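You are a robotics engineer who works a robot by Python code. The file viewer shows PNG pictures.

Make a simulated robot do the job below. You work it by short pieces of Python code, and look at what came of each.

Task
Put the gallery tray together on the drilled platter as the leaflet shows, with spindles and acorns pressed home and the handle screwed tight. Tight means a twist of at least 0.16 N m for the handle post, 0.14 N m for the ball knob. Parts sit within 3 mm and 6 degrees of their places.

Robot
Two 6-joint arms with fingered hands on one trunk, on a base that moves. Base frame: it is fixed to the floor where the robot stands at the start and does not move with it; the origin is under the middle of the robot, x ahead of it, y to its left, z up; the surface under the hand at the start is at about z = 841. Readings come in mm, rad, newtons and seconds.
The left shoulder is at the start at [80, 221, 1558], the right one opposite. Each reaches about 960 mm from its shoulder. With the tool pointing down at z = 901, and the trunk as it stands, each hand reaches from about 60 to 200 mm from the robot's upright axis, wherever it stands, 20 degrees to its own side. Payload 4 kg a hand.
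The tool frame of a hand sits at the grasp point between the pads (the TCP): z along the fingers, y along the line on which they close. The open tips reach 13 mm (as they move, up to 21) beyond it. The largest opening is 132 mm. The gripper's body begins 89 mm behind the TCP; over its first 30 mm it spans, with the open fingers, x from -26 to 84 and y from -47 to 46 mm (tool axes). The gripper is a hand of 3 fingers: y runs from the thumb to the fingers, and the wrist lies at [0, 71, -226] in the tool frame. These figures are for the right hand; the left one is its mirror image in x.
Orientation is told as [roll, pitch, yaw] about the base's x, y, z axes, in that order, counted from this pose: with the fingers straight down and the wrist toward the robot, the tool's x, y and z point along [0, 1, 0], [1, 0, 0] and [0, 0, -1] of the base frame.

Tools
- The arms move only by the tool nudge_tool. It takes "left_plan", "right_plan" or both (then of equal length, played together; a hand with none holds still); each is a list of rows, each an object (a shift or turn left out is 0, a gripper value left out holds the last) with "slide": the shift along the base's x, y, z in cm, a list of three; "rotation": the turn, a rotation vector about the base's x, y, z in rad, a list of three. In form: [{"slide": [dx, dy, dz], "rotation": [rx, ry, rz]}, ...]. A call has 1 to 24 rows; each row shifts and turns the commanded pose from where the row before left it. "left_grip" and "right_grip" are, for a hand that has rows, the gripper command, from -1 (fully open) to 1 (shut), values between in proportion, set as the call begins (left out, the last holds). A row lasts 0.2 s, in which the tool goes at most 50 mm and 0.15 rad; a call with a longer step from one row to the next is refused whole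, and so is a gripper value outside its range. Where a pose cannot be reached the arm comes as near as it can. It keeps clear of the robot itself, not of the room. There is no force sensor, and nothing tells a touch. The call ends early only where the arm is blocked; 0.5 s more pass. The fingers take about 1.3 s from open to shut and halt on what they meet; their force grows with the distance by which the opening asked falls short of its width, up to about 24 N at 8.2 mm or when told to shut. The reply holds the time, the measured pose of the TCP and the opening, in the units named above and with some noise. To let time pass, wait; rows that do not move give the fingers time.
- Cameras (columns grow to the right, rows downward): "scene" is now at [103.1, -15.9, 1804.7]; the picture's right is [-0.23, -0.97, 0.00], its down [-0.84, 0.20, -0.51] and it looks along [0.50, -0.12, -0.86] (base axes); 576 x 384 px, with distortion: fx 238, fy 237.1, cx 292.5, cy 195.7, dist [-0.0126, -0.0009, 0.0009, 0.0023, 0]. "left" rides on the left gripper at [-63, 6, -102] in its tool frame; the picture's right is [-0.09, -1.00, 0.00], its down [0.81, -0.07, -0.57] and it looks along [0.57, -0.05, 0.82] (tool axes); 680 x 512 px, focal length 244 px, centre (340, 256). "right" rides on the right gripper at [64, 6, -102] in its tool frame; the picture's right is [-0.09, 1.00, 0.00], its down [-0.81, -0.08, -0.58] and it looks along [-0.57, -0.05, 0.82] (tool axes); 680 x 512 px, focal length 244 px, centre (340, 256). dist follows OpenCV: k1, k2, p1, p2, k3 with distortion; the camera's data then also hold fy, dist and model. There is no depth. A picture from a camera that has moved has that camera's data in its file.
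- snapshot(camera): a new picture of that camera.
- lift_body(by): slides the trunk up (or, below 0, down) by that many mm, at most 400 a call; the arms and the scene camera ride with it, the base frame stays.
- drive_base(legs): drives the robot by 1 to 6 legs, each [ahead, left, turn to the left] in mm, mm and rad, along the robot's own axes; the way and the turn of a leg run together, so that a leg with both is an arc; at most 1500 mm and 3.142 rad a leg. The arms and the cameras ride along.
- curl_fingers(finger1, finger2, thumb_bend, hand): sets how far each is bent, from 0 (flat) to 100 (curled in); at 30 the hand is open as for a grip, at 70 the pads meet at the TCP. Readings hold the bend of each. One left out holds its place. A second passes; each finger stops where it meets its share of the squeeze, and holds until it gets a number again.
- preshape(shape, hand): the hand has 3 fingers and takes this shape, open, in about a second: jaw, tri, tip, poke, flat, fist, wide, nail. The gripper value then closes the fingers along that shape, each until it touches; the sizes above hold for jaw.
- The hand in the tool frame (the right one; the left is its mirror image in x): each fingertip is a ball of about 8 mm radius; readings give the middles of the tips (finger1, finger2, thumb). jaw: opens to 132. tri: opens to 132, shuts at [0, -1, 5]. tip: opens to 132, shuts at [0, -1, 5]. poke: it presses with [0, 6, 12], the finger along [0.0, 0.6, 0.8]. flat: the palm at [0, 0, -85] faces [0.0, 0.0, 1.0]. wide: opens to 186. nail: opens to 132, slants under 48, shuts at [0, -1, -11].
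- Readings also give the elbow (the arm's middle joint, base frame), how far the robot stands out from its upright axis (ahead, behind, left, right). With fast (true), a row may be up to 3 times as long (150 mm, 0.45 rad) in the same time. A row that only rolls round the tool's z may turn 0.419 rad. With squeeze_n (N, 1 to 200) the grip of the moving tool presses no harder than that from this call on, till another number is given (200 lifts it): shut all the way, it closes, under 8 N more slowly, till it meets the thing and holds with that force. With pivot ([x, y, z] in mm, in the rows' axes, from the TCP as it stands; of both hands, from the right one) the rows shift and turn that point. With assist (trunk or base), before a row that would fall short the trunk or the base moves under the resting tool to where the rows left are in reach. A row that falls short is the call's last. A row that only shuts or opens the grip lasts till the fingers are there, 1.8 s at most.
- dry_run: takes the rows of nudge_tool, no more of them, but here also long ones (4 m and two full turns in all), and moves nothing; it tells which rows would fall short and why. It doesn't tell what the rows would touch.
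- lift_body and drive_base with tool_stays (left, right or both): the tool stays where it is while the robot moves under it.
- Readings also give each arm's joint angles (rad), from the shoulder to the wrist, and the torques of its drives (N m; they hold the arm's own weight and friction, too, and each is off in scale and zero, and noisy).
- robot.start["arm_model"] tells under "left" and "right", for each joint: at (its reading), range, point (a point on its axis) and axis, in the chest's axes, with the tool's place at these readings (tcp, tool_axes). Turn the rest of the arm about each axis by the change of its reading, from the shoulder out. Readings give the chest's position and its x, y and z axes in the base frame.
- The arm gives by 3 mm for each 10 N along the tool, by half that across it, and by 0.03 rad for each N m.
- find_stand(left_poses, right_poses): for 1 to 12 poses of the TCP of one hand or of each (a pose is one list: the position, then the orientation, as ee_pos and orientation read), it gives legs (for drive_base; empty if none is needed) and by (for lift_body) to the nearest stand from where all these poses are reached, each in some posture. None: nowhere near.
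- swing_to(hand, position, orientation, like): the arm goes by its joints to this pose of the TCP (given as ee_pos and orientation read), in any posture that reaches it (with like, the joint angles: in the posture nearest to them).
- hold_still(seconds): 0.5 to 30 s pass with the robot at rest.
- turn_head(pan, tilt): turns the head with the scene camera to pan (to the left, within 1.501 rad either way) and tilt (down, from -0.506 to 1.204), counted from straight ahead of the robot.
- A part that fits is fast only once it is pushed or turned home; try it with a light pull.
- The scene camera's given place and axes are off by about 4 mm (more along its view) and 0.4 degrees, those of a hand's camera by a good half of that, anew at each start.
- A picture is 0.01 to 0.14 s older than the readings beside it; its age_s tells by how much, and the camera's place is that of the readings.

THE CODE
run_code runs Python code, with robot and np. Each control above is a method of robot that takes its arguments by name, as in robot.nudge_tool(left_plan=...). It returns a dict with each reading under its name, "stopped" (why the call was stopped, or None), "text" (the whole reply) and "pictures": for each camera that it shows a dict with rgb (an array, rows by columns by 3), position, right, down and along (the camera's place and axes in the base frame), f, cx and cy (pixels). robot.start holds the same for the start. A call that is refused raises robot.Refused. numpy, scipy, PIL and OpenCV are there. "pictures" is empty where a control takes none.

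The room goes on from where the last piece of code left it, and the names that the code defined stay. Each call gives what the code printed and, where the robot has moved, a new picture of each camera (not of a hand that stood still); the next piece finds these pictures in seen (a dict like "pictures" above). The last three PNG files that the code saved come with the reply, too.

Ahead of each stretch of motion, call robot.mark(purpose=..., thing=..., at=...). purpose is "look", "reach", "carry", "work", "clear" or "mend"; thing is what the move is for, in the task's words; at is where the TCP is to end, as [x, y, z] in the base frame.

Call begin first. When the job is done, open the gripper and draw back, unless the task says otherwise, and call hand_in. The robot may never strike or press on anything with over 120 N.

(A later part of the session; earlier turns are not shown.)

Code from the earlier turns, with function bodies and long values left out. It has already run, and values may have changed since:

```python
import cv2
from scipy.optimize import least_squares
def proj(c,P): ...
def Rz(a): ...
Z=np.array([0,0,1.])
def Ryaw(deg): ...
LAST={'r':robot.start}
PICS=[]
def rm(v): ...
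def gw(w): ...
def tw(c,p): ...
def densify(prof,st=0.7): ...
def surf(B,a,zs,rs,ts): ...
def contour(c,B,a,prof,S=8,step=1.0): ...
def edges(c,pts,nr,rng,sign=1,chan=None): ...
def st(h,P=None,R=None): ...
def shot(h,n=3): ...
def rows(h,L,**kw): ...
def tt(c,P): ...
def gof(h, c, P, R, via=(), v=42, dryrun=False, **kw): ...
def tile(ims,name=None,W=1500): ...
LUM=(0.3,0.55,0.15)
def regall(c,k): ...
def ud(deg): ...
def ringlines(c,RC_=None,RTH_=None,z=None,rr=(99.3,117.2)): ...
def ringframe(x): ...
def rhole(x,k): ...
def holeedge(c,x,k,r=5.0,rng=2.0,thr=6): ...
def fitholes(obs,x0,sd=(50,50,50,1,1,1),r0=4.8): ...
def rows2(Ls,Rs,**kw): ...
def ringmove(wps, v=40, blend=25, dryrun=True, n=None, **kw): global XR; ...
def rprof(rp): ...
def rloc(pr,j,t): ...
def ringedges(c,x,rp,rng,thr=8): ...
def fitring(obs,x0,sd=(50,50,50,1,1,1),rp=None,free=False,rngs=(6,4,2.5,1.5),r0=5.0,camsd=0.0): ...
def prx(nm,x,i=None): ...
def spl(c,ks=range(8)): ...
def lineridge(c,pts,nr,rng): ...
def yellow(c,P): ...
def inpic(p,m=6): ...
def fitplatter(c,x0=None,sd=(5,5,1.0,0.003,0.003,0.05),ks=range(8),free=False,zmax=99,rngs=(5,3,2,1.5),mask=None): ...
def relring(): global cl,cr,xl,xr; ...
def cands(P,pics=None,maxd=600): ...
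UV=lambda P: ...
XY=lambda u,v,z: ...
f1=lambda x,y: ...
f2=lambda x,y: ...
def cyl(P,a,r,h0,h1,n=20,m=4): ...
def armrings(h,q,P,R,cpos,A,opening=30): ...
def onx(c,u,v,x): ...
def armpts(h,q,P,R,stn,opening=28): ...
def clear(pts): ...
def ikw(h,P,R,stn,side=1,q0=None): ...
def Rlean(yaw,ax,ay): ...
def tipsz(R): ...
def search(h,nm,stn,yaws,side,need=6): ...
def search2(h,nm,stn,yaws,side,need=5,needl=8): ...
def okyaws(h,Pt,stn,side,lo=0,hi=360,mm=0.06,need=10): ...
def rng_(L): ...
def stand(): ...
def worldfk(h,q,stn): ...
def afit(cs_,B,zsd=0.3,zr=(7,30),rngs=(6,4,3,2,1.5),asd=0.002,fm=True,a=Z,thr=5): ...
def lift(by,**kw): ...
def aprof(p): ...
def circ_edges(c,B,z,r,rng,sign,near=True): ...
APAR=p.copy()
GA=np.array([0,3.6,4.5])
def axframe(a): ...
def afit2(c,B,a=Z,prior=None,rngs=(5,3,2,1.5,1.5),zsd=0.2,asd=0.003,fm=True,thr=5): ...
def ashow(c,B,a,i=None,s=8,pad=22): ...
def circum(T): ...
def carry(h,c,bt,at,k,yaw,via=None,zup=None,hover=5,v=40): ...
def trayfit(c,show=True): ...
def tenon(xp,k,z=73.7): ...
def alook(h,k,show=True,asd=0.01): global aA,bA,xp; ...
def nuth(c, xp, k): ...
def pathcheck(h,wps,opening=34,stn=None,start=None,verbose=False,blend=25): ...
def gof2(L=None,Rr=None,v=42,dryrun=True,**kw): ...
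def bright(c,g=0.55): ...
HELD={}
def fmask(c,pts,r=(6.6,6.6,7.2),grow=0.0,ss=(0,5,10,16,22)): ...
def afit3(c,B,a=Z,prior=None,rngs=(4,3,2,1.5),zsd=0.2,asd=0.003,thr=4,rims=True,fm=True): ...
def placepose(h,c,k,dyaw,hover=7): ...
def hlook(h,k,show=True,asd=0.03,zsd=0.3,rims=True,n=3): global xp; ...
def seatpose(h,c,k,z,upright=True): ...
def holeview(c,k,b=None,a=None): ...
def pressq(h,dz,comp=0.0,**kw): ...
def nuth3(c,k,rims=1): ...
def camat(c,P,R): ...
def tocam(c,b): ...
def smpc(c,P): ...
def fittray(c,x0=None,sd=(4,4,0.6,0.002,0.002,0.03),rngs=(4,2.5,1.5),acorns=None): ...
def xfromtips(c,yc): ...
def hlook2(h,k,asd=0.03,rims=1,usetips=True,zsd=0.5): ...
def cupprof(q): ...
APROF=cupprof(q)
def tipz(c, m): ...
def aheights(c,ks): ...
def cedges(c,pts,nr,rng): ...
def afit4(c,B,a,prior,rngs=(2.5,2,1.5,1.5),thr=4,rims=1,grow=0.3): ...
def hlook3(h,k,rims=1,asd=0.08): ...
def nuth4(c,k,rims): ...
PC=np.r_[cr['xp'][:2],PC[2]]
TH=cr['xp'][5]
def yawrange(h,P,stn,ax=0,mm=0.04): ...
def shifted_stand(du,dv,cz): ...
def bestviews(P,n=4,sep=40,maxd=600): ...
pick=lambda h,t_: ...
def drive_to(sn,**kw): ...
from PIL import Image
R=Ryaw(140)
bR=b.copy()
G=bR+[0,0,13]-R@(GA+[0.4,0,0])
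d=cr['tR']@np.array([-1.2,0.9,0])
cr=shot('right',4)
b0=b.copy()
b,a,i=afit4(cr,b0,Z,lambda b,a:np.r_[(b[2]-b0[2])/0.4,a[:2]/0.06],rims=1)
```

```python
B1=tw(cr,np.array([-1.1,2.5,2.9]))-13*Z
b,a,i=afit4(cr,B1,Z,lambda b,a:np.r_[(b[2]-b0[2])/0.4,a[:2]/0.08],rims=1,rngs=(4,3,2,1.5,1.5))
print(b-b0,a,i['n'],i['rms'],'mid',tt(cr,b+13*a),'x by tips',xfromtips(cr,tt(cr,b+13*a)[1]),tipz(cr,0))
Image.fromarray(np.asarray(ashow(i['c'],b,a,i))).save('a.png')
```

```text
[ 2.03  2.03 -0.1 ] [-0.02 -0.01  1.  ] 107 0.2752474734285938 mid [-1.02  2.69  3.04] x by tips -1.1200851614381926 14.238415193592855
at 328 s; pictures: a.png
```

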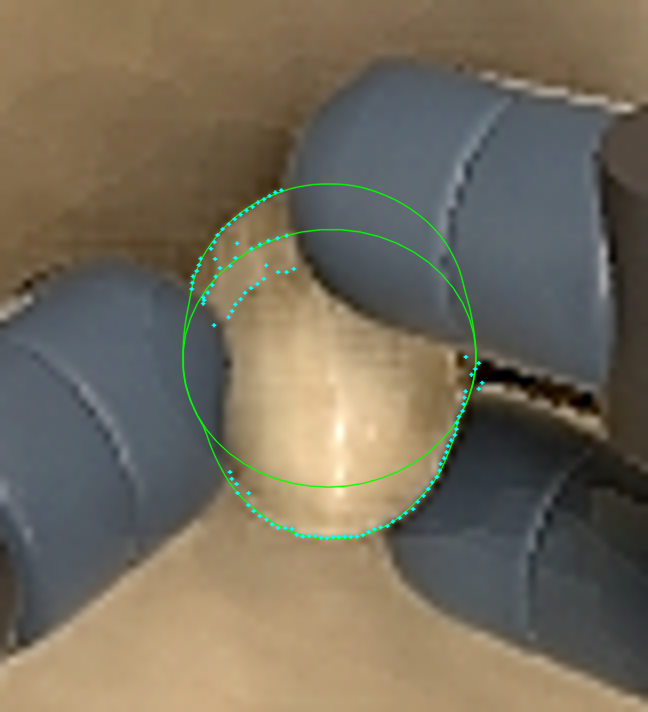

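```python
HELD['right']=(tt(cr,b),cr['tR'].T@a);print(HELD['right'])
for dy in (30,40,50,60):
    P,R=placepose('right',cr,4,dy,hover=9)
    p0=cr['tp'];u=(P-p0);u[2]=0;u/=np.linalg.norm(u)
    via=[(p0+[0,0,35],cr['tR']),(np.r_[(p0+u*130)[:2],992],Rz(np.radians(dy*0.25))@cr['tR']),(np.r_[(P-u*25)[:2],992],R)]
    print(dy,P);pathcheck('right',via+[(P,R)],12)
```

```text
(array([-1.29,  2.54, 16.03]), array([ 0.02,  0.01, -1.  ]))
30 [ 527.93 -195.92  959.88]
margin 0.11 wall 50 leaflet 177 over ring 20 | at end [  0.1 426.1 273.7  19.7]
40 [ 528.14 -195.46  959.88]
margin 0.21 wall 50 leaflet 178 over ring 20 | at end [  0.2 425.  272.7  19.7]
50 [ 528.27 -194.97  959.88]
margin 0.30 wall 50 leaflet 175 over ring 20 | at end [  0.3 425.5 273.   19.8]
60 [ 528.31 -194.47  959.88]
margin 0.39 wall 50 leaflet 172 over ring 20 | at end [  0.4 424.8 272.6  19.9]
at 328 s; pictures: none, as the robot has not moved
```

```python
dy=55;P,R=placepose('right',cr,4,dy,hover=9)
via=[(p0+[0,0,35],cr['tR']),(np.r_[(p0+u*130)[:2],992],Rz(np.radians(dy*0.25))@cr['tR']),(np.r_[(P-u*25)[:2],992],R)]
robot.mark(purpose='carry',thing='acorn',at=[float(x) for x in P])
gof('right',cr,P+[0,0,2],R,via=via,dryrun=True);st('right',P,R)
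IM=[];cr,e=hlook3('right',4,1)
Image.fromarray(np.asarray(IM[0])).save('a.png')
```

```text
t=333.0 right [ 529.9 -192.4  963.4] aim-off [ 1.11 -2.72  1.64] w=5.3 miss [1.6  2.32 3.52] rot [0.4 5.1 0.3] tips [[11.7, 5.6, 5.0], [-12.2, 10.5, 5.3], [0.1, -12.4, 2.8]]
tray [-0.36  0.14 -0.39] tilt [ 1.  -0.3] turn 0.09
right shift in hand [-3.1 -0.4  1. ] axis [ 0.05 -0.22] 75 0.36 mid [-1.17  2.44  4.45] x by tips -1.09 R 13.79 
   base - seat [ 1.89  5.33 19.34] by grip [ 2.31  2.25 20.41] toward camera [ 0.2  -0.98] | j2,j4 10.62 5.92
at 333 s; pictures: scene, right, a.png
```

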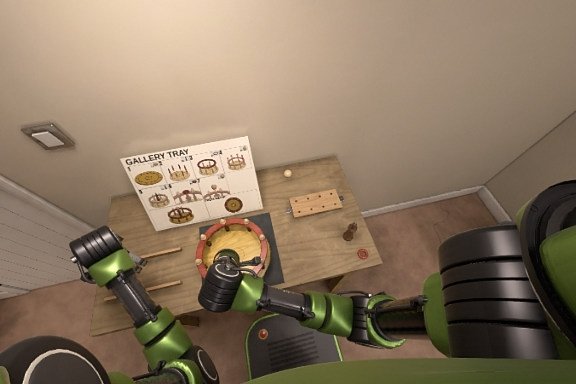

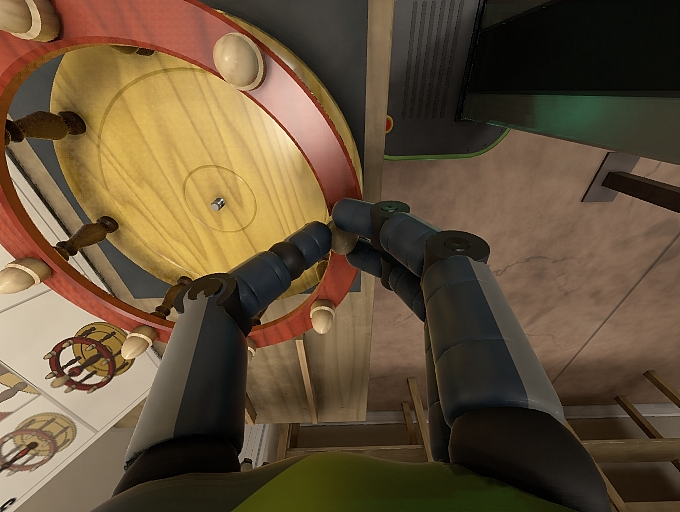

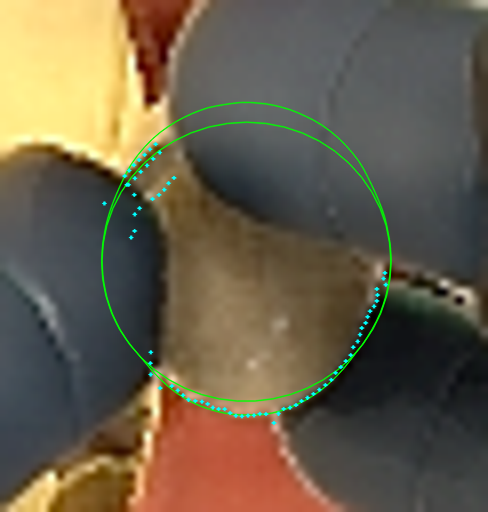

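```python
print(APROF,APAR)
c=cr
im=c['rgb'][195:275,305:385].astype(np.float32)
im=np.clip(255*(im/255)**0.7*1.1,0,255).astype(np.uint8)
Image.fromarray(cv2.resize(im,None,fx=12,fy=12,interpolation=cv2.INTER_CUBIC)).save('a.png')
IM=[]
for asd in (0.15,0.3):
  for rims in (1,0):
    bt,at=HELD['right'];m0=bt+13*at;xt=xfromtips(c,m0[1]);a0=c['tR']@at
    b,a,i=afit4(c,c['b'],c['a'],lambda b,a:np.r_[(tt(c,b+13*a)[0]-m0[0])/0.3,(tt(c,b+13*a)[2]-m0[2])/1.5,(a-a0)/asd],rims=rims)
    print(asd,rims,'axis',c['tR'].T@a,'mid',tt(c,b+13*a),'base',tt(c,b),i['n'],i['rms'],b-tenon(c['xp'],4,66.3))
    IM.append(ashow(i['c'],b,a,i,8,12))
tile(IM)
```

```text
[[ 0.    8.63]
 [ 1.5   9.25]
 [ 3.5   9.29]
 [ 6.    9.44]
 [ 8.6   9.4 ]
 [10.23  7.94]
 [12.73  8.05]
 [15.11  7.79]
 [17.49  7.1 ]
 [19.87  5.96]
 [21.65  4.7 ]
 [23.2   3.14]
 [24.15  1.66]
 [24.63  0.3 ]] [ 8.34  9.4   8.6  10.23  7.94  8.05 24.63  1.83]
0.15 1 axis [ 0.31  0.08 -0.95] mid [-1.3   2.33  4.51] base [-5.29  1.26 16.83] 77 0.3142915765094922 [ 2.52  6.42 19.52]
0.15 0 axis [ 0.29  0.06 -0.95] mid [-1.11  2.21  4.23] base [-4.92  1.41 16.64] 63 0.30787427942021967 [ 2.47  6.04 19.72]
0.3 1 axis [ 0.31  0.1  -0.94] mid [-1.31  2.42  4.55] base [-5.4   1.1  16.82] 79 0.3066517690474587 [ 2.64  6.57 19.53]
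0.3 0 axis [ 0.31  0.09 -0.95] mid [-1.13  2.3   4.31] base [-5.11  1.16 16.63] 63 0.32276471449980515 [ 2.66  6.28 19.72]
at 333 s; pictures: a.png, v188.png
```

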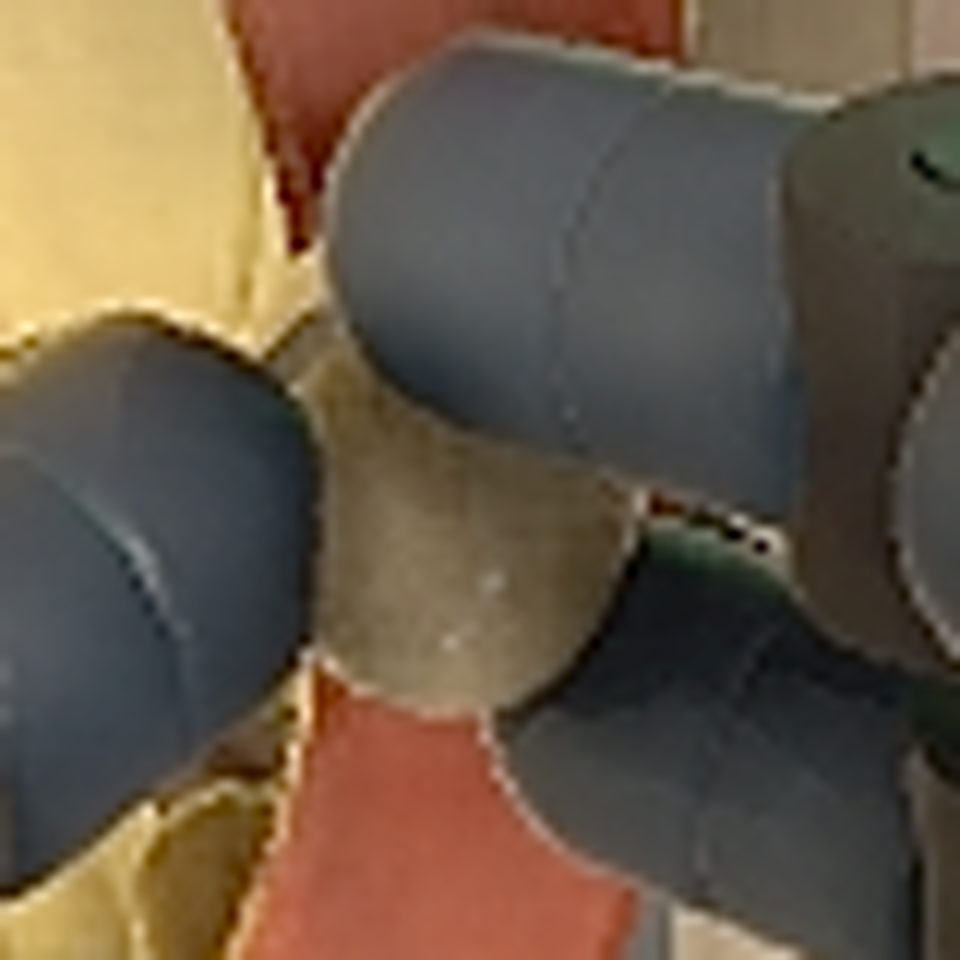

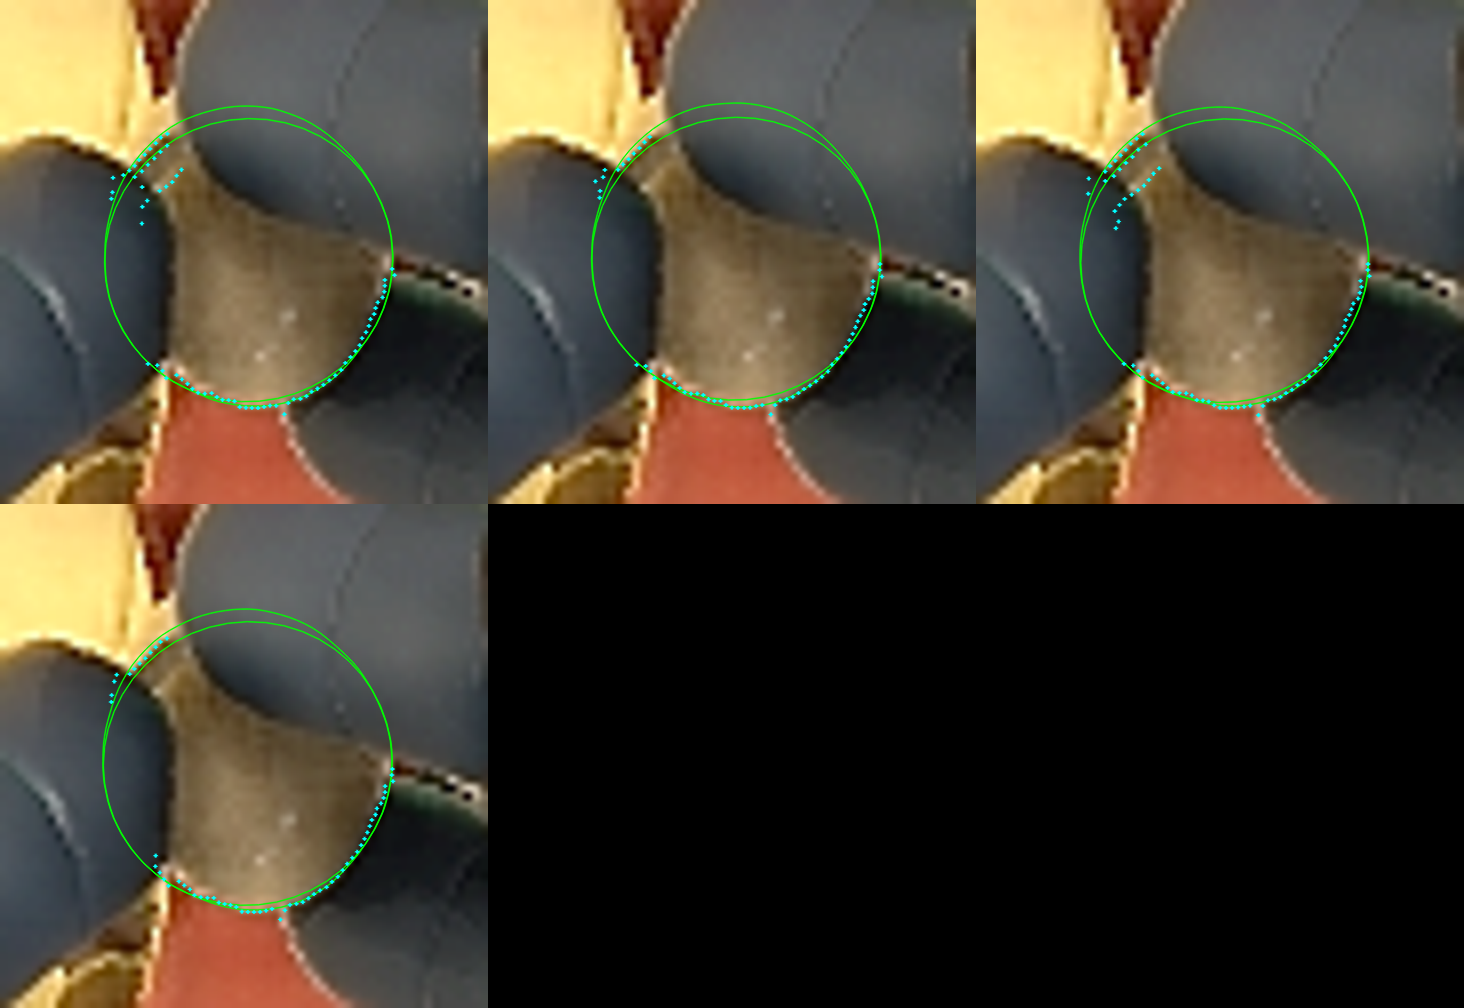

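```python
DP=densify(APROF)
def tipd(c,b,a):
    T=np.array(c['rd'][c['h']+'_fingertips']);T[:2,0]=np.sign(T[:2,0])*12;T[2,0]=0;o=[];zz=[]
    for t in T:
        w=tw(c,t)-b;z=w@a;r=np.linalg.norm(w-z*a);d=np.hypot(DP[:,0]-z,DP[:,1]-r);o.append(d.min());zz.append(z)
    return np.array(o),np.array(zz)
cp=PICS[-2];bt,at=HELD['right'];print('at pick',tipd(cp,tw(cp,bt),cp['tR']@at))
IM=[]
for rims in (1,0):
  for reff in ((6.3,6.3,6.6),(5.8,5.8,6.2)):
    b,a,i=afit4(c,c['b'],c['a'],lambda b,a:np.r_[(tipd(c,b,a)[0]-reff)/0.4,(a-a0)/0.4],rims=rims)
    print(rims,'axis',c['tR'].T@a,'mid',tt(c,b+13*a),'base',tt(c,b),i['n'],round(i['rms'],3),b-tenon(c['xp'],4,66.3),tipd(c,b,a))
    IM.append(ashow(i['c'],b,a,i,8,12))
cl=shot('left',4);uv=proj(cl,c['b'][None])[0];print(uv)
tile(IM)
x,y=uv.round().astype(int)
Image.fromarray(cl['rgb'].astype(np.uint8)).save('l.png')
if 40<x<640 and 40<y<470: Image.fromarray(cv2.resize(cl['rgb'][y-40:y+40,x-40:x+40].astype(np.uint8),None,fx=10,fy=10,interpolation=cv2.INTER_CUBIC)).save('a.png')
```

```text
at pick (array([5.88, 6.27, 6.28]), array([11.58, 12.13, 13.79]))
1 axis [ 0.22  0.02 -0.98] mid [-2.32  2.22  6.19] base [-5.17  1.92 18.87] 76 0.318 [ 1.88  6.1  17.49] (array([6.69, 4.71, 7.12]), array([17.39, 11.93, 16.48]))
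1 axis [ 0.22  0.03 -0.97] mid [-2.29  2.2   6.16] base [-5.19  1.77 18.82] 75 0.344 [ 2.02  6.15 17.54] (array([6.67, 4.74, 7.1 ]), array([17.42, 11.95, 16.3 ]))
0 axis [ 0.19  0.02 -0.98] mid [-2.13  2.2   6.08] base [-4.63  2.   18.83] 64 0.343 [ 1.94  5.56 17.54] (array([6.51, 4.86, 7.06]), array([16.83, 11.99, 16.4 ]))
0 axis [ 0.15  0.02 -0.99] mid [-1.8   2.25  5.75] base [-3.75  1.99 18.6 ] 61 0.359 [ 2.18  4.72 17.79] (array([6.19, 5.07, 7.03]), array([15.88, 12.08, 15.89]))
[-80.38 290.73]
at 333 s; pictures: v189.png, l.png
```

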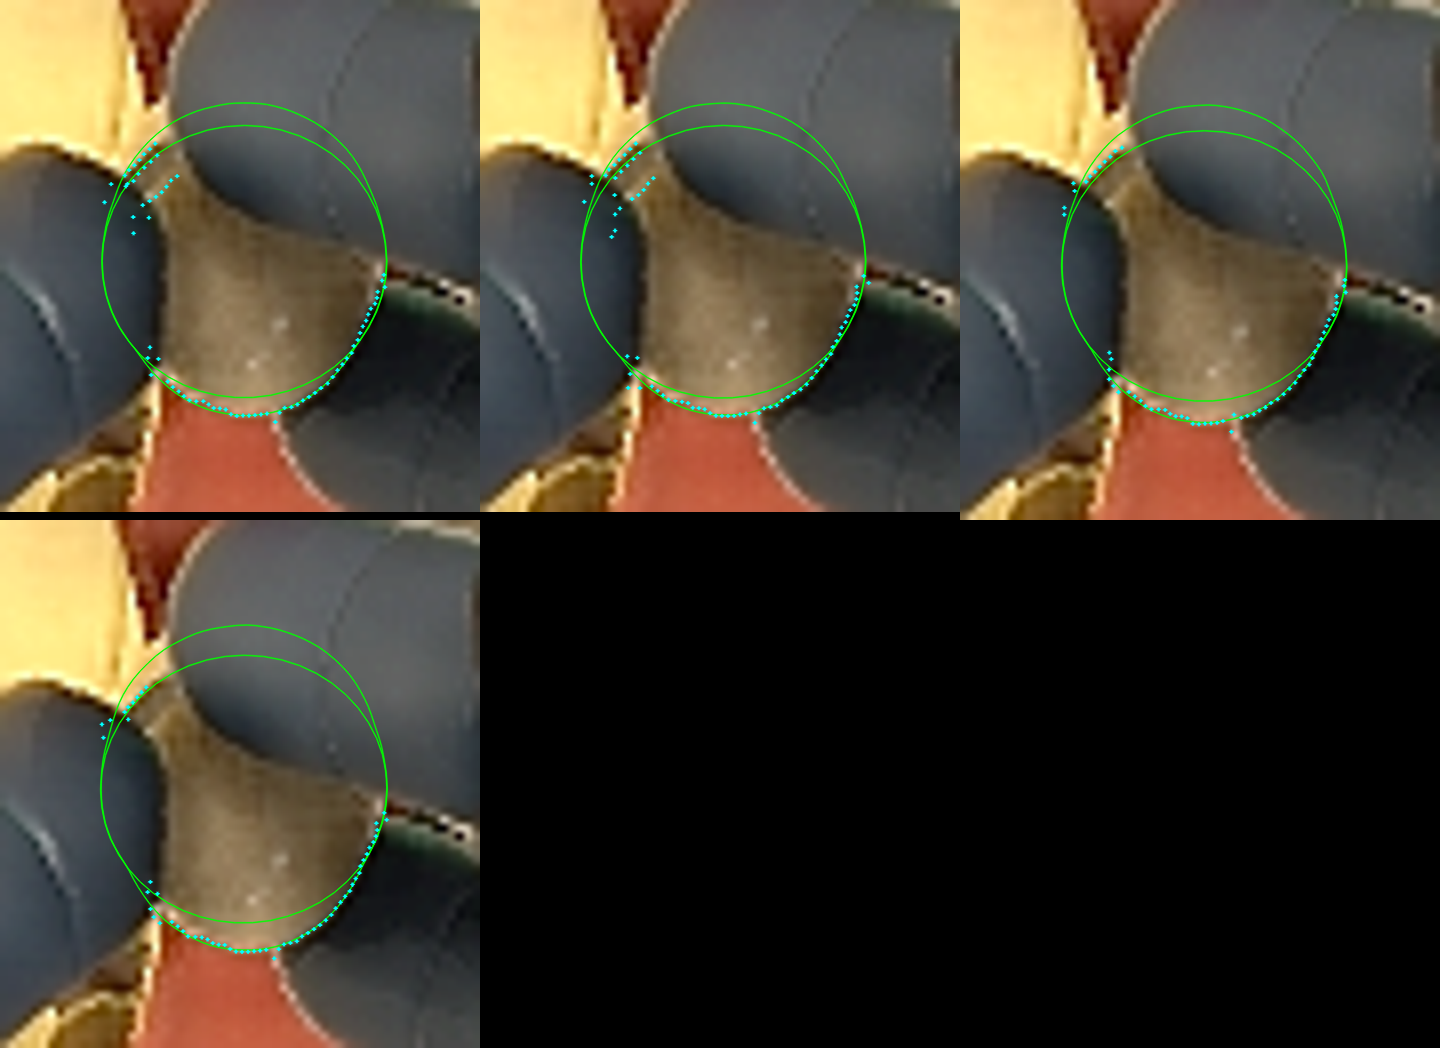

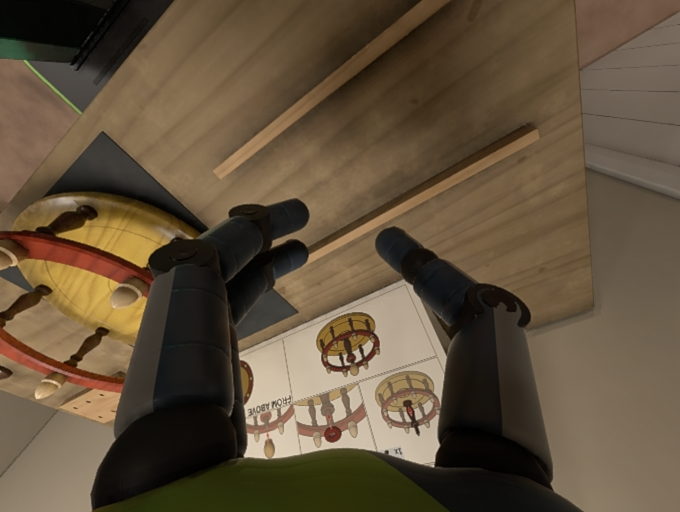

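```python
NPROF=APROF[APROF[:,0]>=10.2]
def afit5(c,b,a,a0,asd=0.3,reff=(6.0,6.3,6.3),tsd=0.5,cupbox=None,nutsec=(-15,125),rngs=(2.5,2,1.5,1.5)):
    for rng in rngs:
        Q=axframe(a);ctr=proj(c,(b+15*a)[None])[0]
        pts,nr,zs,rs,ts=contour(c,b,a,NPROF,step=0.6);ang=np.degrees(np.arctan2(*(pts-ctr).T[::-1]))
        s1,g1=edges(c,pts,nr,rng,-1,(0,1,0));s2,g2=edges(c,pts,nr,rng,1,(1,-1,0))
        qo=smpc(c,pts+3*nr);red=qo[:,0]>1.5*qo[:,1];s=np.where(red,s2,s1);g=np.where(red,g2,g1)
        ok=(ang>nutsec[0])&(ang<nutsec[1])&(g>4)
        E=[(pts+s[:,None]*nr)[ok]];N=[nr[ok]];loc=[(surf(b,a,zs,rs,ts)[ok]-b)@Q]
        pts,nr,zs,rs,ts=contour(c,b,a,APROF,step=0.4);s,g=edges(c,pts,nr,rng,cupbox[4],LUM);e=pts+s[:,None]*nr
        ok=(g>8)&(e[:,0]>cupbox[0])&(e[:,0]<cupbox[2])&(e[:,1]>cupbox[1])&(e[:,1]<cupbox[3])
        E.append(e[ok]);N.append(nr[ok]);loc.append((surf(b,a,zs,rs,ts)[ok]-b)@Q);n=[len(x) for x in E]
        loc=np.vstack(loc);E=np.vstack(E);N=np.vstack(N)
        def pose(x): R_=rm([x[3]/15,x[4]/15,0]);return b+x[:3],R_@a,R_@Q
        def f(x):
            bb,aa,Q2=pose(x);e=((proj(c,bb+loc@Q2.T)-E)*N).sum(1)/0.8
            return np.r_[np.sign(e)*np.sqrt(np.log1p(2*e*e)/2),(tipd(c,bb,aa)[0]-reff)/tsd,(aa-a0)/asd]
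        so=least_squares(f,np.zeros(5),diff_step=None);b,a,_=pose(so.x)
    return b,a,dict(n=n,E=[E],rms=float(np.sqrt(np.mean(so.fun[:len(E)]**2))*0.8))
IM=[]
for tx in (0.2,0.3,0.4):
    at1=np.array([tx,0.05,-1]);at1/=np.linalg.norm(at1);bt1=np.array([-0.3,1.6,5.5])-15*at1
    b,a,i=afit5(c,tw(c,bt1),c['tR']@at1,c['tR']@np.array([0.25,0.03,-0.97]),cupbox=(327,215,332,226,1))
    print('axis',c['tR'].T@a,'mid',tt(c,b+13*a),'base',tt(c,b),i['n'],round(i['rms'],3),b-tenon(c['xp'],4,66.3),tipd(c,b,a))
    IM.append(ashow(c,b,a,i,8,12))
tile(IM)
```

```text
axis [ 0.2   0.21 -0.96] mid [-1.28  2.23  4.98] base [-3.93 -0.48 17.42] [66, 13] 0.303 [ 4.53  5.54 18.93] (array([5.64, 5.5 , 6.57]), array([16.39, 12.24, 12.31]))
axis [ 0.22  0.22 -0.95] mid [-1.33  2.23  5.03] base [-4.13 -0.58 17.41] [67, 14] 0.318 [ 4.58  5.76 18.93] (array([5.68, 5.46, 6.55]), array([16.63, 12.22, 12.25]))
axis [ 0.3   0.09 -0.95] mid [-2.4   2.3   6.39] base [-6.29  1.14 18.74] [66, 15] 0.281 [ 2.35  7.38 17.59] (array([6.65, 4.61, 7.31]), array([18.92, 11.89, 15.81]))
at 333 s; pictures: v190.png
```

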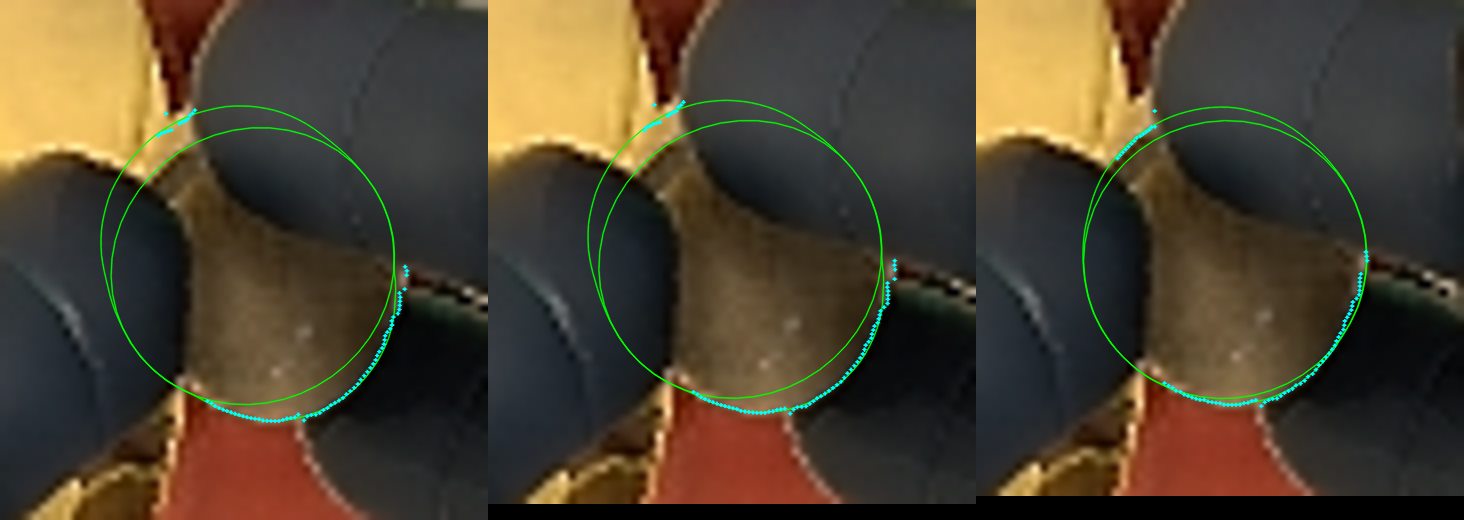

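```python
c2=shot('right',10)
im=c2['rgb'][205:245,315:355].astype(np.float32)
A=cv2.resize(np.clip(im,0,255).astype(np.uint8),None,fx=16,fy=16,interpolation=cv2.INTER_CUBIC)
rt=im[...,2]/(im[...,1]+1);Bm=cv2.resize(np.clip((rt-0.35)/0.5*255,0,255).astype(np.uint8),None,fx=16,fy=16,interpolation=cv2.INTER_CUBIC)
Image.fromarray(np.hstack([A,np.dstack([Bm]*3)])).save('a.png')
np.set_printoptions(linewidth=200)
print(c2['rgb'][212:230,322:336,1].round().astype(int))
print((100*c2['rgb'][212:230,322:336,2].astype(float)/c2['rgb'][212:230,322:336,1]).round().astype(int))
```

```text
[[145 146 144 129 105 165  94   4  24  34  68  48  49  49]
 [146 147 141 128 120 158 109   4  24  34  64  46  47  50]
 [145 150 138 122 118 154 129  13  26  56  60  47  48  49]
 [146 149 131 116 117 153 147   1  10 115  52  45  47  48]
 [144 152 133 112 127 147 137  65 149 122  46  45  47  47]
 [140 150 133 109 148 143 131 130 122 118  51  41  45  45]
 [139 151 129  90 145 144 125 114 114 123  61  38  43  43]
 [136 144 122  88 157 137 119 111 114 122  83  36  38  39]
 [137 142 126 108 149 133 119 118 127  79  70  44  33  36]
 [150 129 119 116 132 118 108 101  30  40  49  53  32  33]
 [161 151 128 152 121 120 109  32  48  47  54  73  21  25]
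 [ 10  65 142 170 127 122  31  40  53  47  49  58  44  19]
 [ 21   9   7  69 116  25  44  46  53  56  62  58  54  18]
 [ 26  22  12  10  18  35  54  45  50  73  51  46  52  38]
 [ 24  20  18  14  11  16  37  45  72  66  46  42  40  44]
 [ 27  24  22  22  19  15  11  96  74  54  46  46  38  39]
 [ 27  25  22  22  21  21  19  22  57  49  34  41  35  34]
 [ 29  27  23  22  21  21  18  22  34  61  36  42  40  38]]
[[ 52  51  50  45  34  64  57   0  38  62  82  81  88  92]
 [ 52  52  48  44  42  61  59   0  33  59  81  83  89  94]
 [ 51  53  48  41  42  58  62   0  23  70  78  85  92  94]
 [ 51  52  46  39  42  58  63   0   0  78  71  84  94  96]
 [ 51  53  47  38  46  55  57  23  71  72  61  82  91  96]
 [ 49  53  47  37  54  53  52  56  58  67  59  78  93  96]
 [ 49  54  47  23  52  53  50  49  54  67  62  74  91  95]
 [ 48  51  43  23  57  52  49  50  56  68  72  72  89  95]
 [ 49  50  44  37  55  52  52  58  67  58  70  75  85  94]
 [ 57  47  41  40  50  49  54  61   0  40  63  77  81  94]
 [ 69  62  48  55  48  56  62   6  54  60  67  79  57  88]
 [  0  42  65  67  58  66   0  45  64  57  57  67  70  68]
 [ 57   0   0  52  71   0  50  57  62  59  60  59  65  44]
 [ 92  86  42   0  17  57  70  58  54  63  47  43  58  63]
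 [100 105  94  86  55  50  65  58  64  56  39  38  45  59]
 [104 104 105 100  89  80   9  81  66  50  41  48  42  51]
 [111 108 109 100 100  90  74  41  65  51  29  44  37  44]
 [110 107 113 109 105 100  89  64  56  66  36  48  48  50]]
at 333 s; pictures: a.png
```

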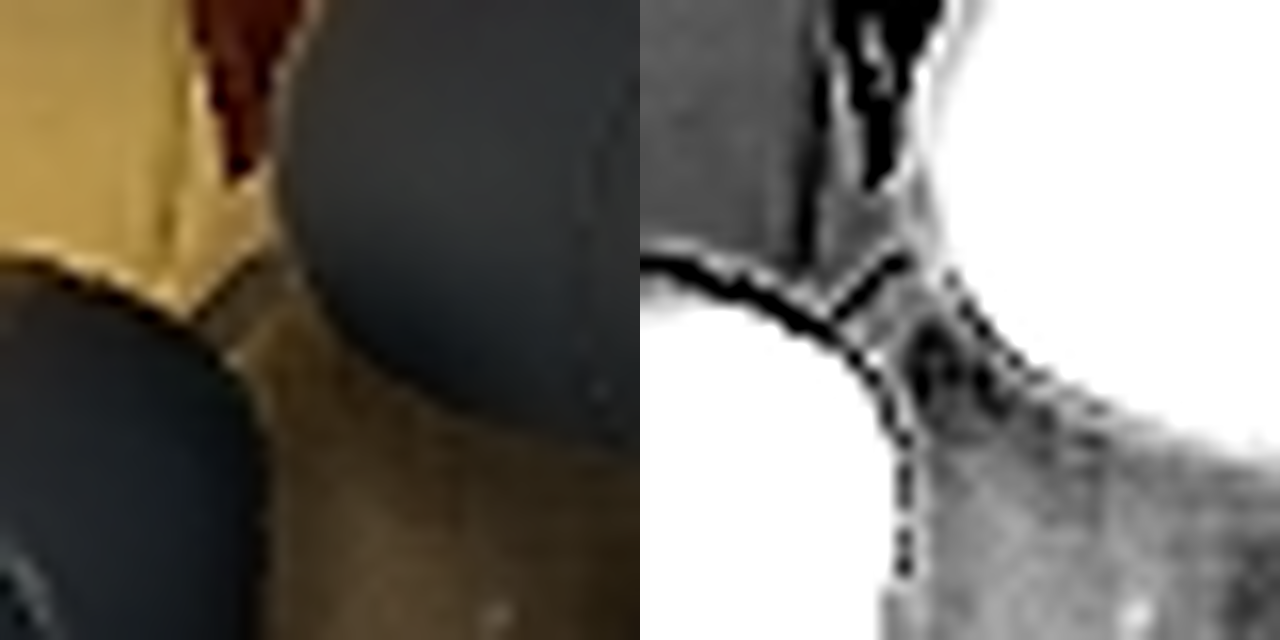

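```python
IM=[];c=c2;c['xp']=cr['xp']
for tx in (0.0,0.1,0.2):
    at1=np.array([tx,0.05,-1]);at1/=np.linalg.norm(at1);bt1=np.array([-1.0,2.0,5.0])-15*at1
    b,a,i=afit4(c,tw(c,bt1),c['tR']@at1,lambda b,a:np.r_[(tipd(c,b,a)[0]-(6.0,6.3,6.3))/0.5,(a-a0)/0.3],rims=-1)
    print('axis',c['tR'].T@a,'mid',tt(c,b+13*a),'base',tt(c,b),i['n'],round(i['rms'],3),b-tenon(c['xp'],4,66.3),tipd(c,b,a))
    IM.append(ashow(i['c'],b,a,i,8,12))
tile(IM)
```

```text
axis [-0.01  0.02 -1.  ] mid [-1.33  2.48  5.69] base [-1.22  2.27 18.69] 86 0.325 [ 2.55  2.19 17.75] (array([5.72, 5.37, 7.21]), array([13.63, 13.6 , 15.64]))
axis [ 0.01  0.04 -1.  ] mid [-1.32  2.41  5.58] base [-1.41  1.95 18.57] 85 0.321 [ 2.82  2.46 17.86] (array([5.73, 5.4 , 7.14]), array([13.77, 13.5 , 15.25]))
axis [ 0.11  0.03 -0.99] mid [-1.43  2.34  5.39] base [-2.86  1.95 18.31] 77 0.271 [ 2.44  3.86 18.1 ] (array([5.85, 5.31, 7.05]), array([14.96, 12.17, 15.3 ]))
at 333 s; pictures: v191.png
```

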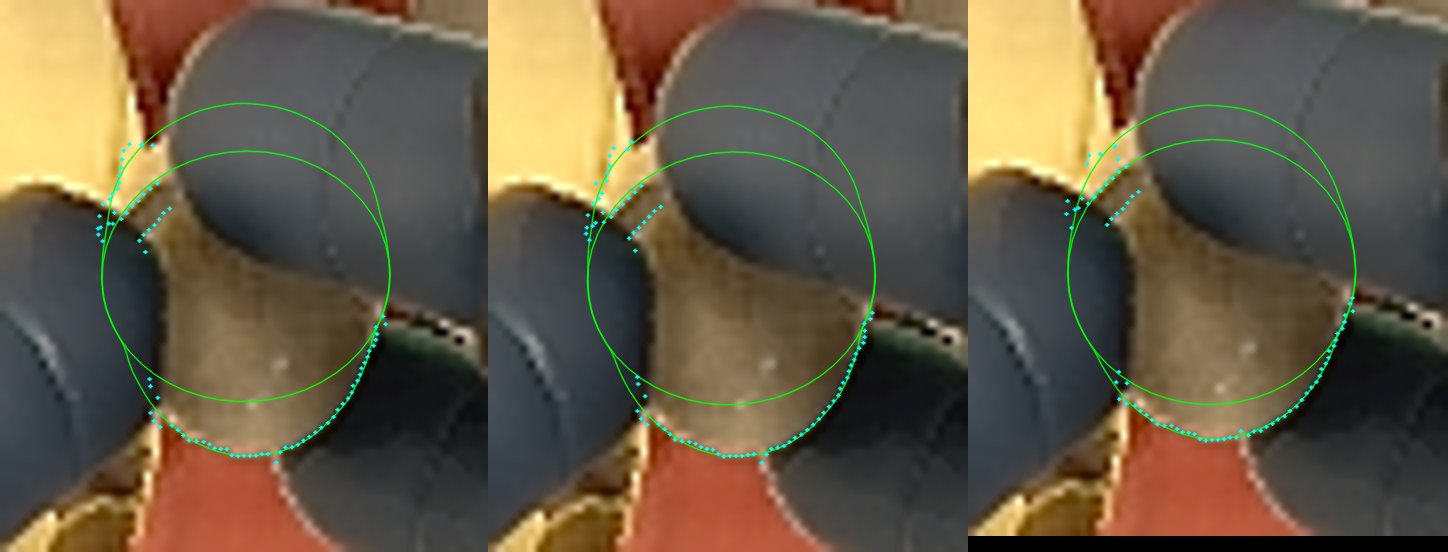

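```python
def afit6(c,b,a,a0,asd=0.2,reff=(5.9,5.7,6.8),tsd=0.5,box=(326.5,213,331.5,226),nutsec=(20,125),rngs=(2,1.5,1.5),rimsg=1):
    for rng in rngs:
        Q=axframe(a);ctr=proj(c,(b+15*a)[None])[0]
        inb=lambda e:(e[:,0]>box[0])&(e[:,0]<box[2])&(e[:,1]>box[1])&(e[:,1]<box[3])
        pts,nr,zs,rs,ts=contour(c,b,a,APROF,step=0.6);ang=np.degrees(np.arctan2(*(pts-ctr).T[::-1]))
        s1,g1=edges(c,pts,nr,rng,-1,(0,1,0));s2,g2=edges(c,pts,nr,rng,1,(1,-1,0))
        qo=smpc(c,pts+3*nr);red=qo[:,0]>1.5*qo[:,1];s=np.where(red,s2,s1);g=np.where(red,g2,g1)
        ok=(ang>nutsec[0])&(ang<nutsec[1])&(g>4)
        E=[(pts+s[:,None]*nr)[ok]];N=[nr[ok]];loc=[(surf(b,a,zs,rs,ts)[ok]-b)@Q]
        pts,nr,zs,rs,ts=contour(c,b,a,APROF,step=0.25);s,g=edges(c,pts,nr,rng,-1,(0,1,0));e=pts+s[:,None]*nr;qo=smpc(c,e+1.5*nr)
        ok=(g>15)&inb(e)&(qo[:,0]>2*qo[:,1])
        E.append(e[ok]);N.append(nr[ok]);loc.append((surf(b,a,zs,rs,ts)[ok]-b)@Q)
        dloc=Q.T@(c['position']-b);az=np.arctan2(dloc[1],dloc[0]);t=az+np.linspace(-1.4,1.4,121);u=np.c_[np.cos(t),np.sin(t),0*t]
        l=APAR[1]*u+[0,0,APAR[2]];pts=proj(c,b+l@Q.T);tg=np.gradient(pts,axis=0);nr=np.c_[tg[:,1],-tg[:,0]];nr/=np.linalg.norm(nr,axis=1)[:,None]
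        nr*=np.sign(((proj(c,b+(l+u)@Q.T)-pts)*nr).sum(1))[:,None];s,g=edges(c,pts,nr,rng,rimsg,LUM);e=pts+s[:,None]*nr;ok=(g>12)&inb(e)
        E.append(e[ok]);N.append(nr[ok]);loc.append(l[ok]);n=[len(x) for x in E]
        loc=np.vstack(loc);E=np.vstack(E);N=np.vstack(N)
        def pose(x): R_=rm([x[3]/15,x[4]/15,0]);return b+x[:3],R_@a,R_@Q
        def f(x):
            bb,aa,Q2=pose(x);e=((proj(c,bb+loc@Q2.T)-E)*N).sum(1)/0.8
            return np.r_[np.sign(e)*np.sqrt(np.log1p(2*e*e)/2),(tipd(c,bb,aa)[0]-reff)/tsd,(aa-a0)/asd]
        so=least_squares(f,np.zeros(5));b,a,_=pose(so.x)
    return b,a,dict(n=n,E=[E],rms=float(np.sqrt(np.mean(so.fun[:len(E)]**2))*0.8))
IM=[]
for tx in (0.0,0.1):
    at1=np.array([tx,0.03,-1]);at1/=np.linalg.norm(at1);bt1=np.array([-1.35,2.4,5.5])-13*at1
    b,a,i=afit6(c,tw(c,bt1),c['tR']@at1,a0)
    print('axis',c['tR'].T@a,'mid',tt(c,b+13*a),'base',tt(c,b),i['n'],round(i['rms'],3),b-tenon(c['xp'],4,66.3),tipd(c,b,a))
    IM.append(ashow(c,b,a,i,10,8))
tile(IM)
```

```text
axis [ 0.01 -0.01 -1.  ] mid [-1.55  2.56  6.07] base [-1.69  2.68 19.06] [49, 9, 17] 0.18 [ 2.03  2.53 17.37] (array([5.96, 5.16, 7.34]), array([14.18, 13.58, 16.42]))
axis [ 0.01 -0.   -1.  ] mid [-1.57  2.53  6.07] base [-1.77  2.59 19.07] [49, 9, 17] 0.177 [ 2.1   2.63 17.36] (array([5.99, 5.16, 7.32]), array([14.26, 13.58, 16.36]))
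at 333 s; pictures: v192.png
```

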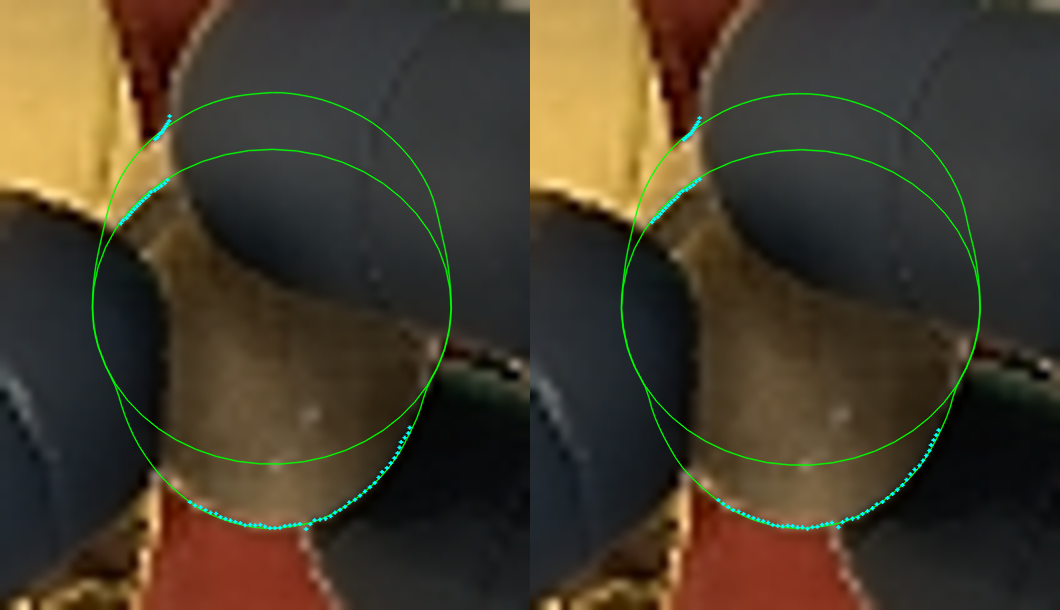

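```python
HELD['right']=(np.array([-1.45,2.5,18.65]),np.array([0.01,0.0,-1.0]))
P,R=seatpose('right',c,4,10.8,upright=False);P=P+0.4*tocam(c,b)+[-0.2,0,0]
gof('right',c,P,R);st('right',P,R)
def look4():
    c=shot('right',8);xp,it=fittray(c);c['xp']=xp;bt,at=HELD['right'];prx('tray',xp-np.r_[PC,0,0,TH]);S=tenon(xp,4,66.3);tq=LAST['r']['right_joint torques']
    b,a,i=afit6(c,tw(c,bt),c['tR']@at,c['tR']@at,asd=0.1);c.update(b=b,a=a)
    print('axis',c['tR'].T@a,'base',tt(c,b),i['n'],round(i['rms'],3),'\n base-seat',b-S,'by grip',tw(c,bt)-S,tipd(c,b,a),'j2,j4',tq[1],tq[3])
    Image.fromarray(np.asarray(ashow(c,b,a,i,10,14))).save('a.png');return c
cr=look4()
```

```text
t=334.0 right [ 526.3 -196.6  957.1] aim-off [-0.1  -4.16  2.33] w=5.3 miss [-1.67 -1.25  0.67] rot [-1.   0.5  1.5] tips [[11.7, 5.6, 5.0], [-12.2, 10.5, 5.3], [0.1, -12.4, 2.8]]
tray [-0.1   0.47 -0.2 ] tilt [ 0.1 -0.8] turn 0.09
axis [ 0.03  0.01 -1.  ] base [-1.93  2.37 19.07] [49, 23, 17] 0.183 
 base-seat [-0.89 -1.62  9.8 ] by grip [-0.89 -2.11 10.23] (array([6.  , 5.16, 7.31]), array([14.48, 13.58, 16.16])) j2,j4 9.67 5.57
at 334 s; pictures: scene, right, a.png
```

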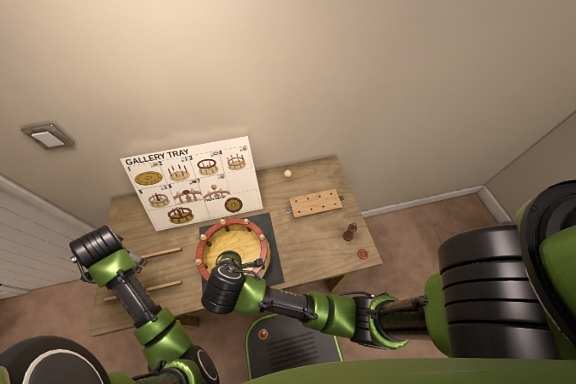

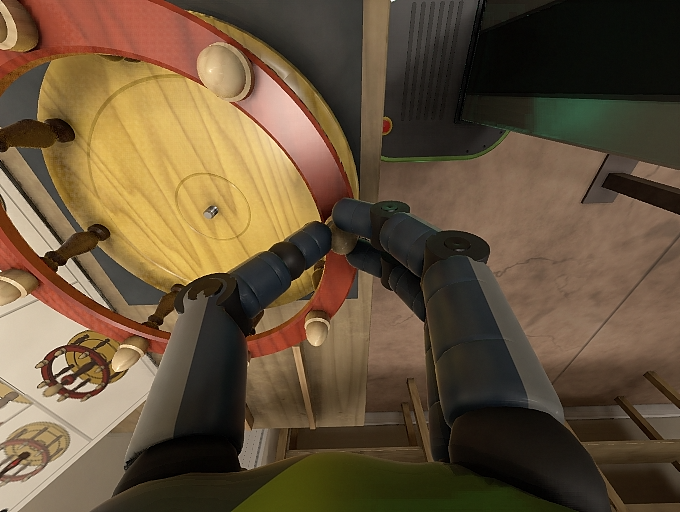

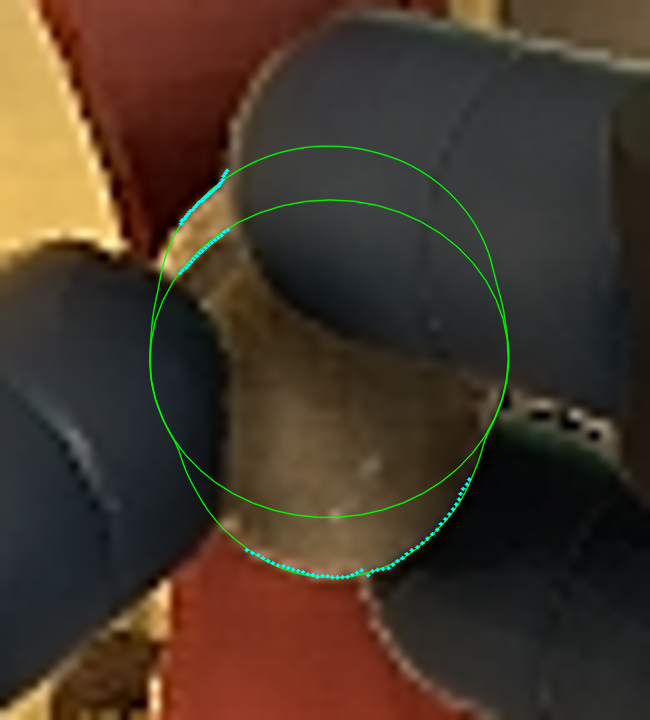

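```python
rows('right',[(0.5,1.2,-0.3)]);st('right');cr=look4()
```

```text
t=334.5 right [ 526.5 -196.   956. ] aim-off [-0.4  -4.76  1.53] w=5.3 tips [[11.7, 5.6, 5.0], [-12.2, 10.5, 5.3], [0.1, -12.4, 2.8]]
tray [-0.77 -0.15  0.31] tilt [ 0.6 -0. ] turn 0.09
axis [ 0.03  0.01 -1.  ] base [-1.92  2.31 18.95] [48, 23, 17] 0.182 
 base-seat [-0.93 -0.72  9.28] by grip [-0.99 -1.22  9.59] (array([5.97, 5.17, 7.28]), array([14.39, 13.48, 15.98])) j2,j4 11.2 5.25
at 335 s; pictures: scene, a.png
```

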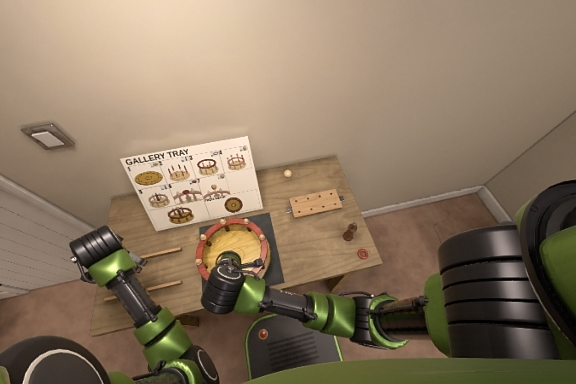

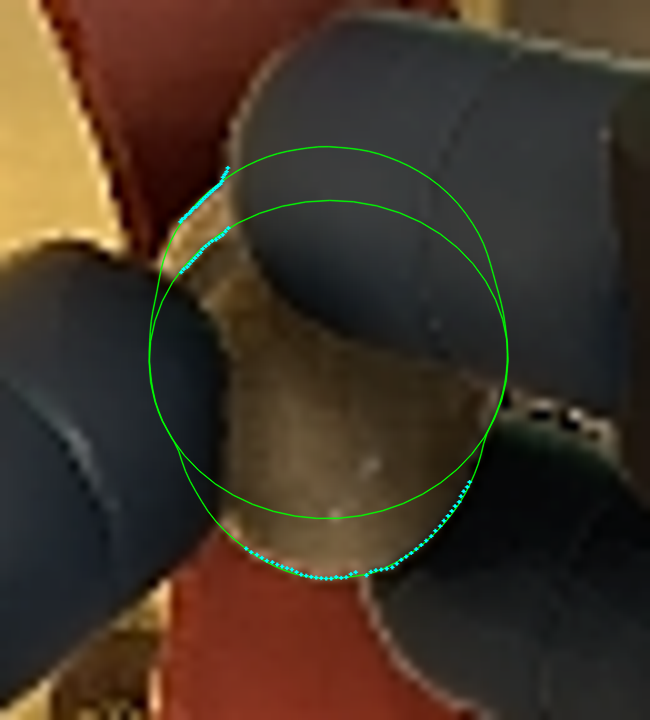

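```python
rows('right',[(0.6,0.55,-1.0),(0,0,-2.2),(0,0,-2.2)]);st('right');cr=look4()
```

```text
t=335.6 right [ 528.4 -195.6  949. ] aim-off [ 0.9  -4.91 -0.07] w=5.3 tips [[11.7, 5.6, 5.0], [-12.2, 10.5, 5.3], [0.1, -12.4, 2.8]]
tray [-0.06 -0.44 -0.63] tilt [ 0.5 -0.1] turn 0.12
axis [ 0.01  0.   -1.  ] base [-1.76  2.47 18.98] [48, 24, 17] 0.188 
 base-seat [-0.2  -0.49  3.37] by grip [-0.14 -0.79  3.7 ] (array([5.99, 5.14, 7.31]), array([14.17, 13.58, 16.13])) j2,j4 9.58 5.19
at 336 s; pictures: scene, right, a.png
```

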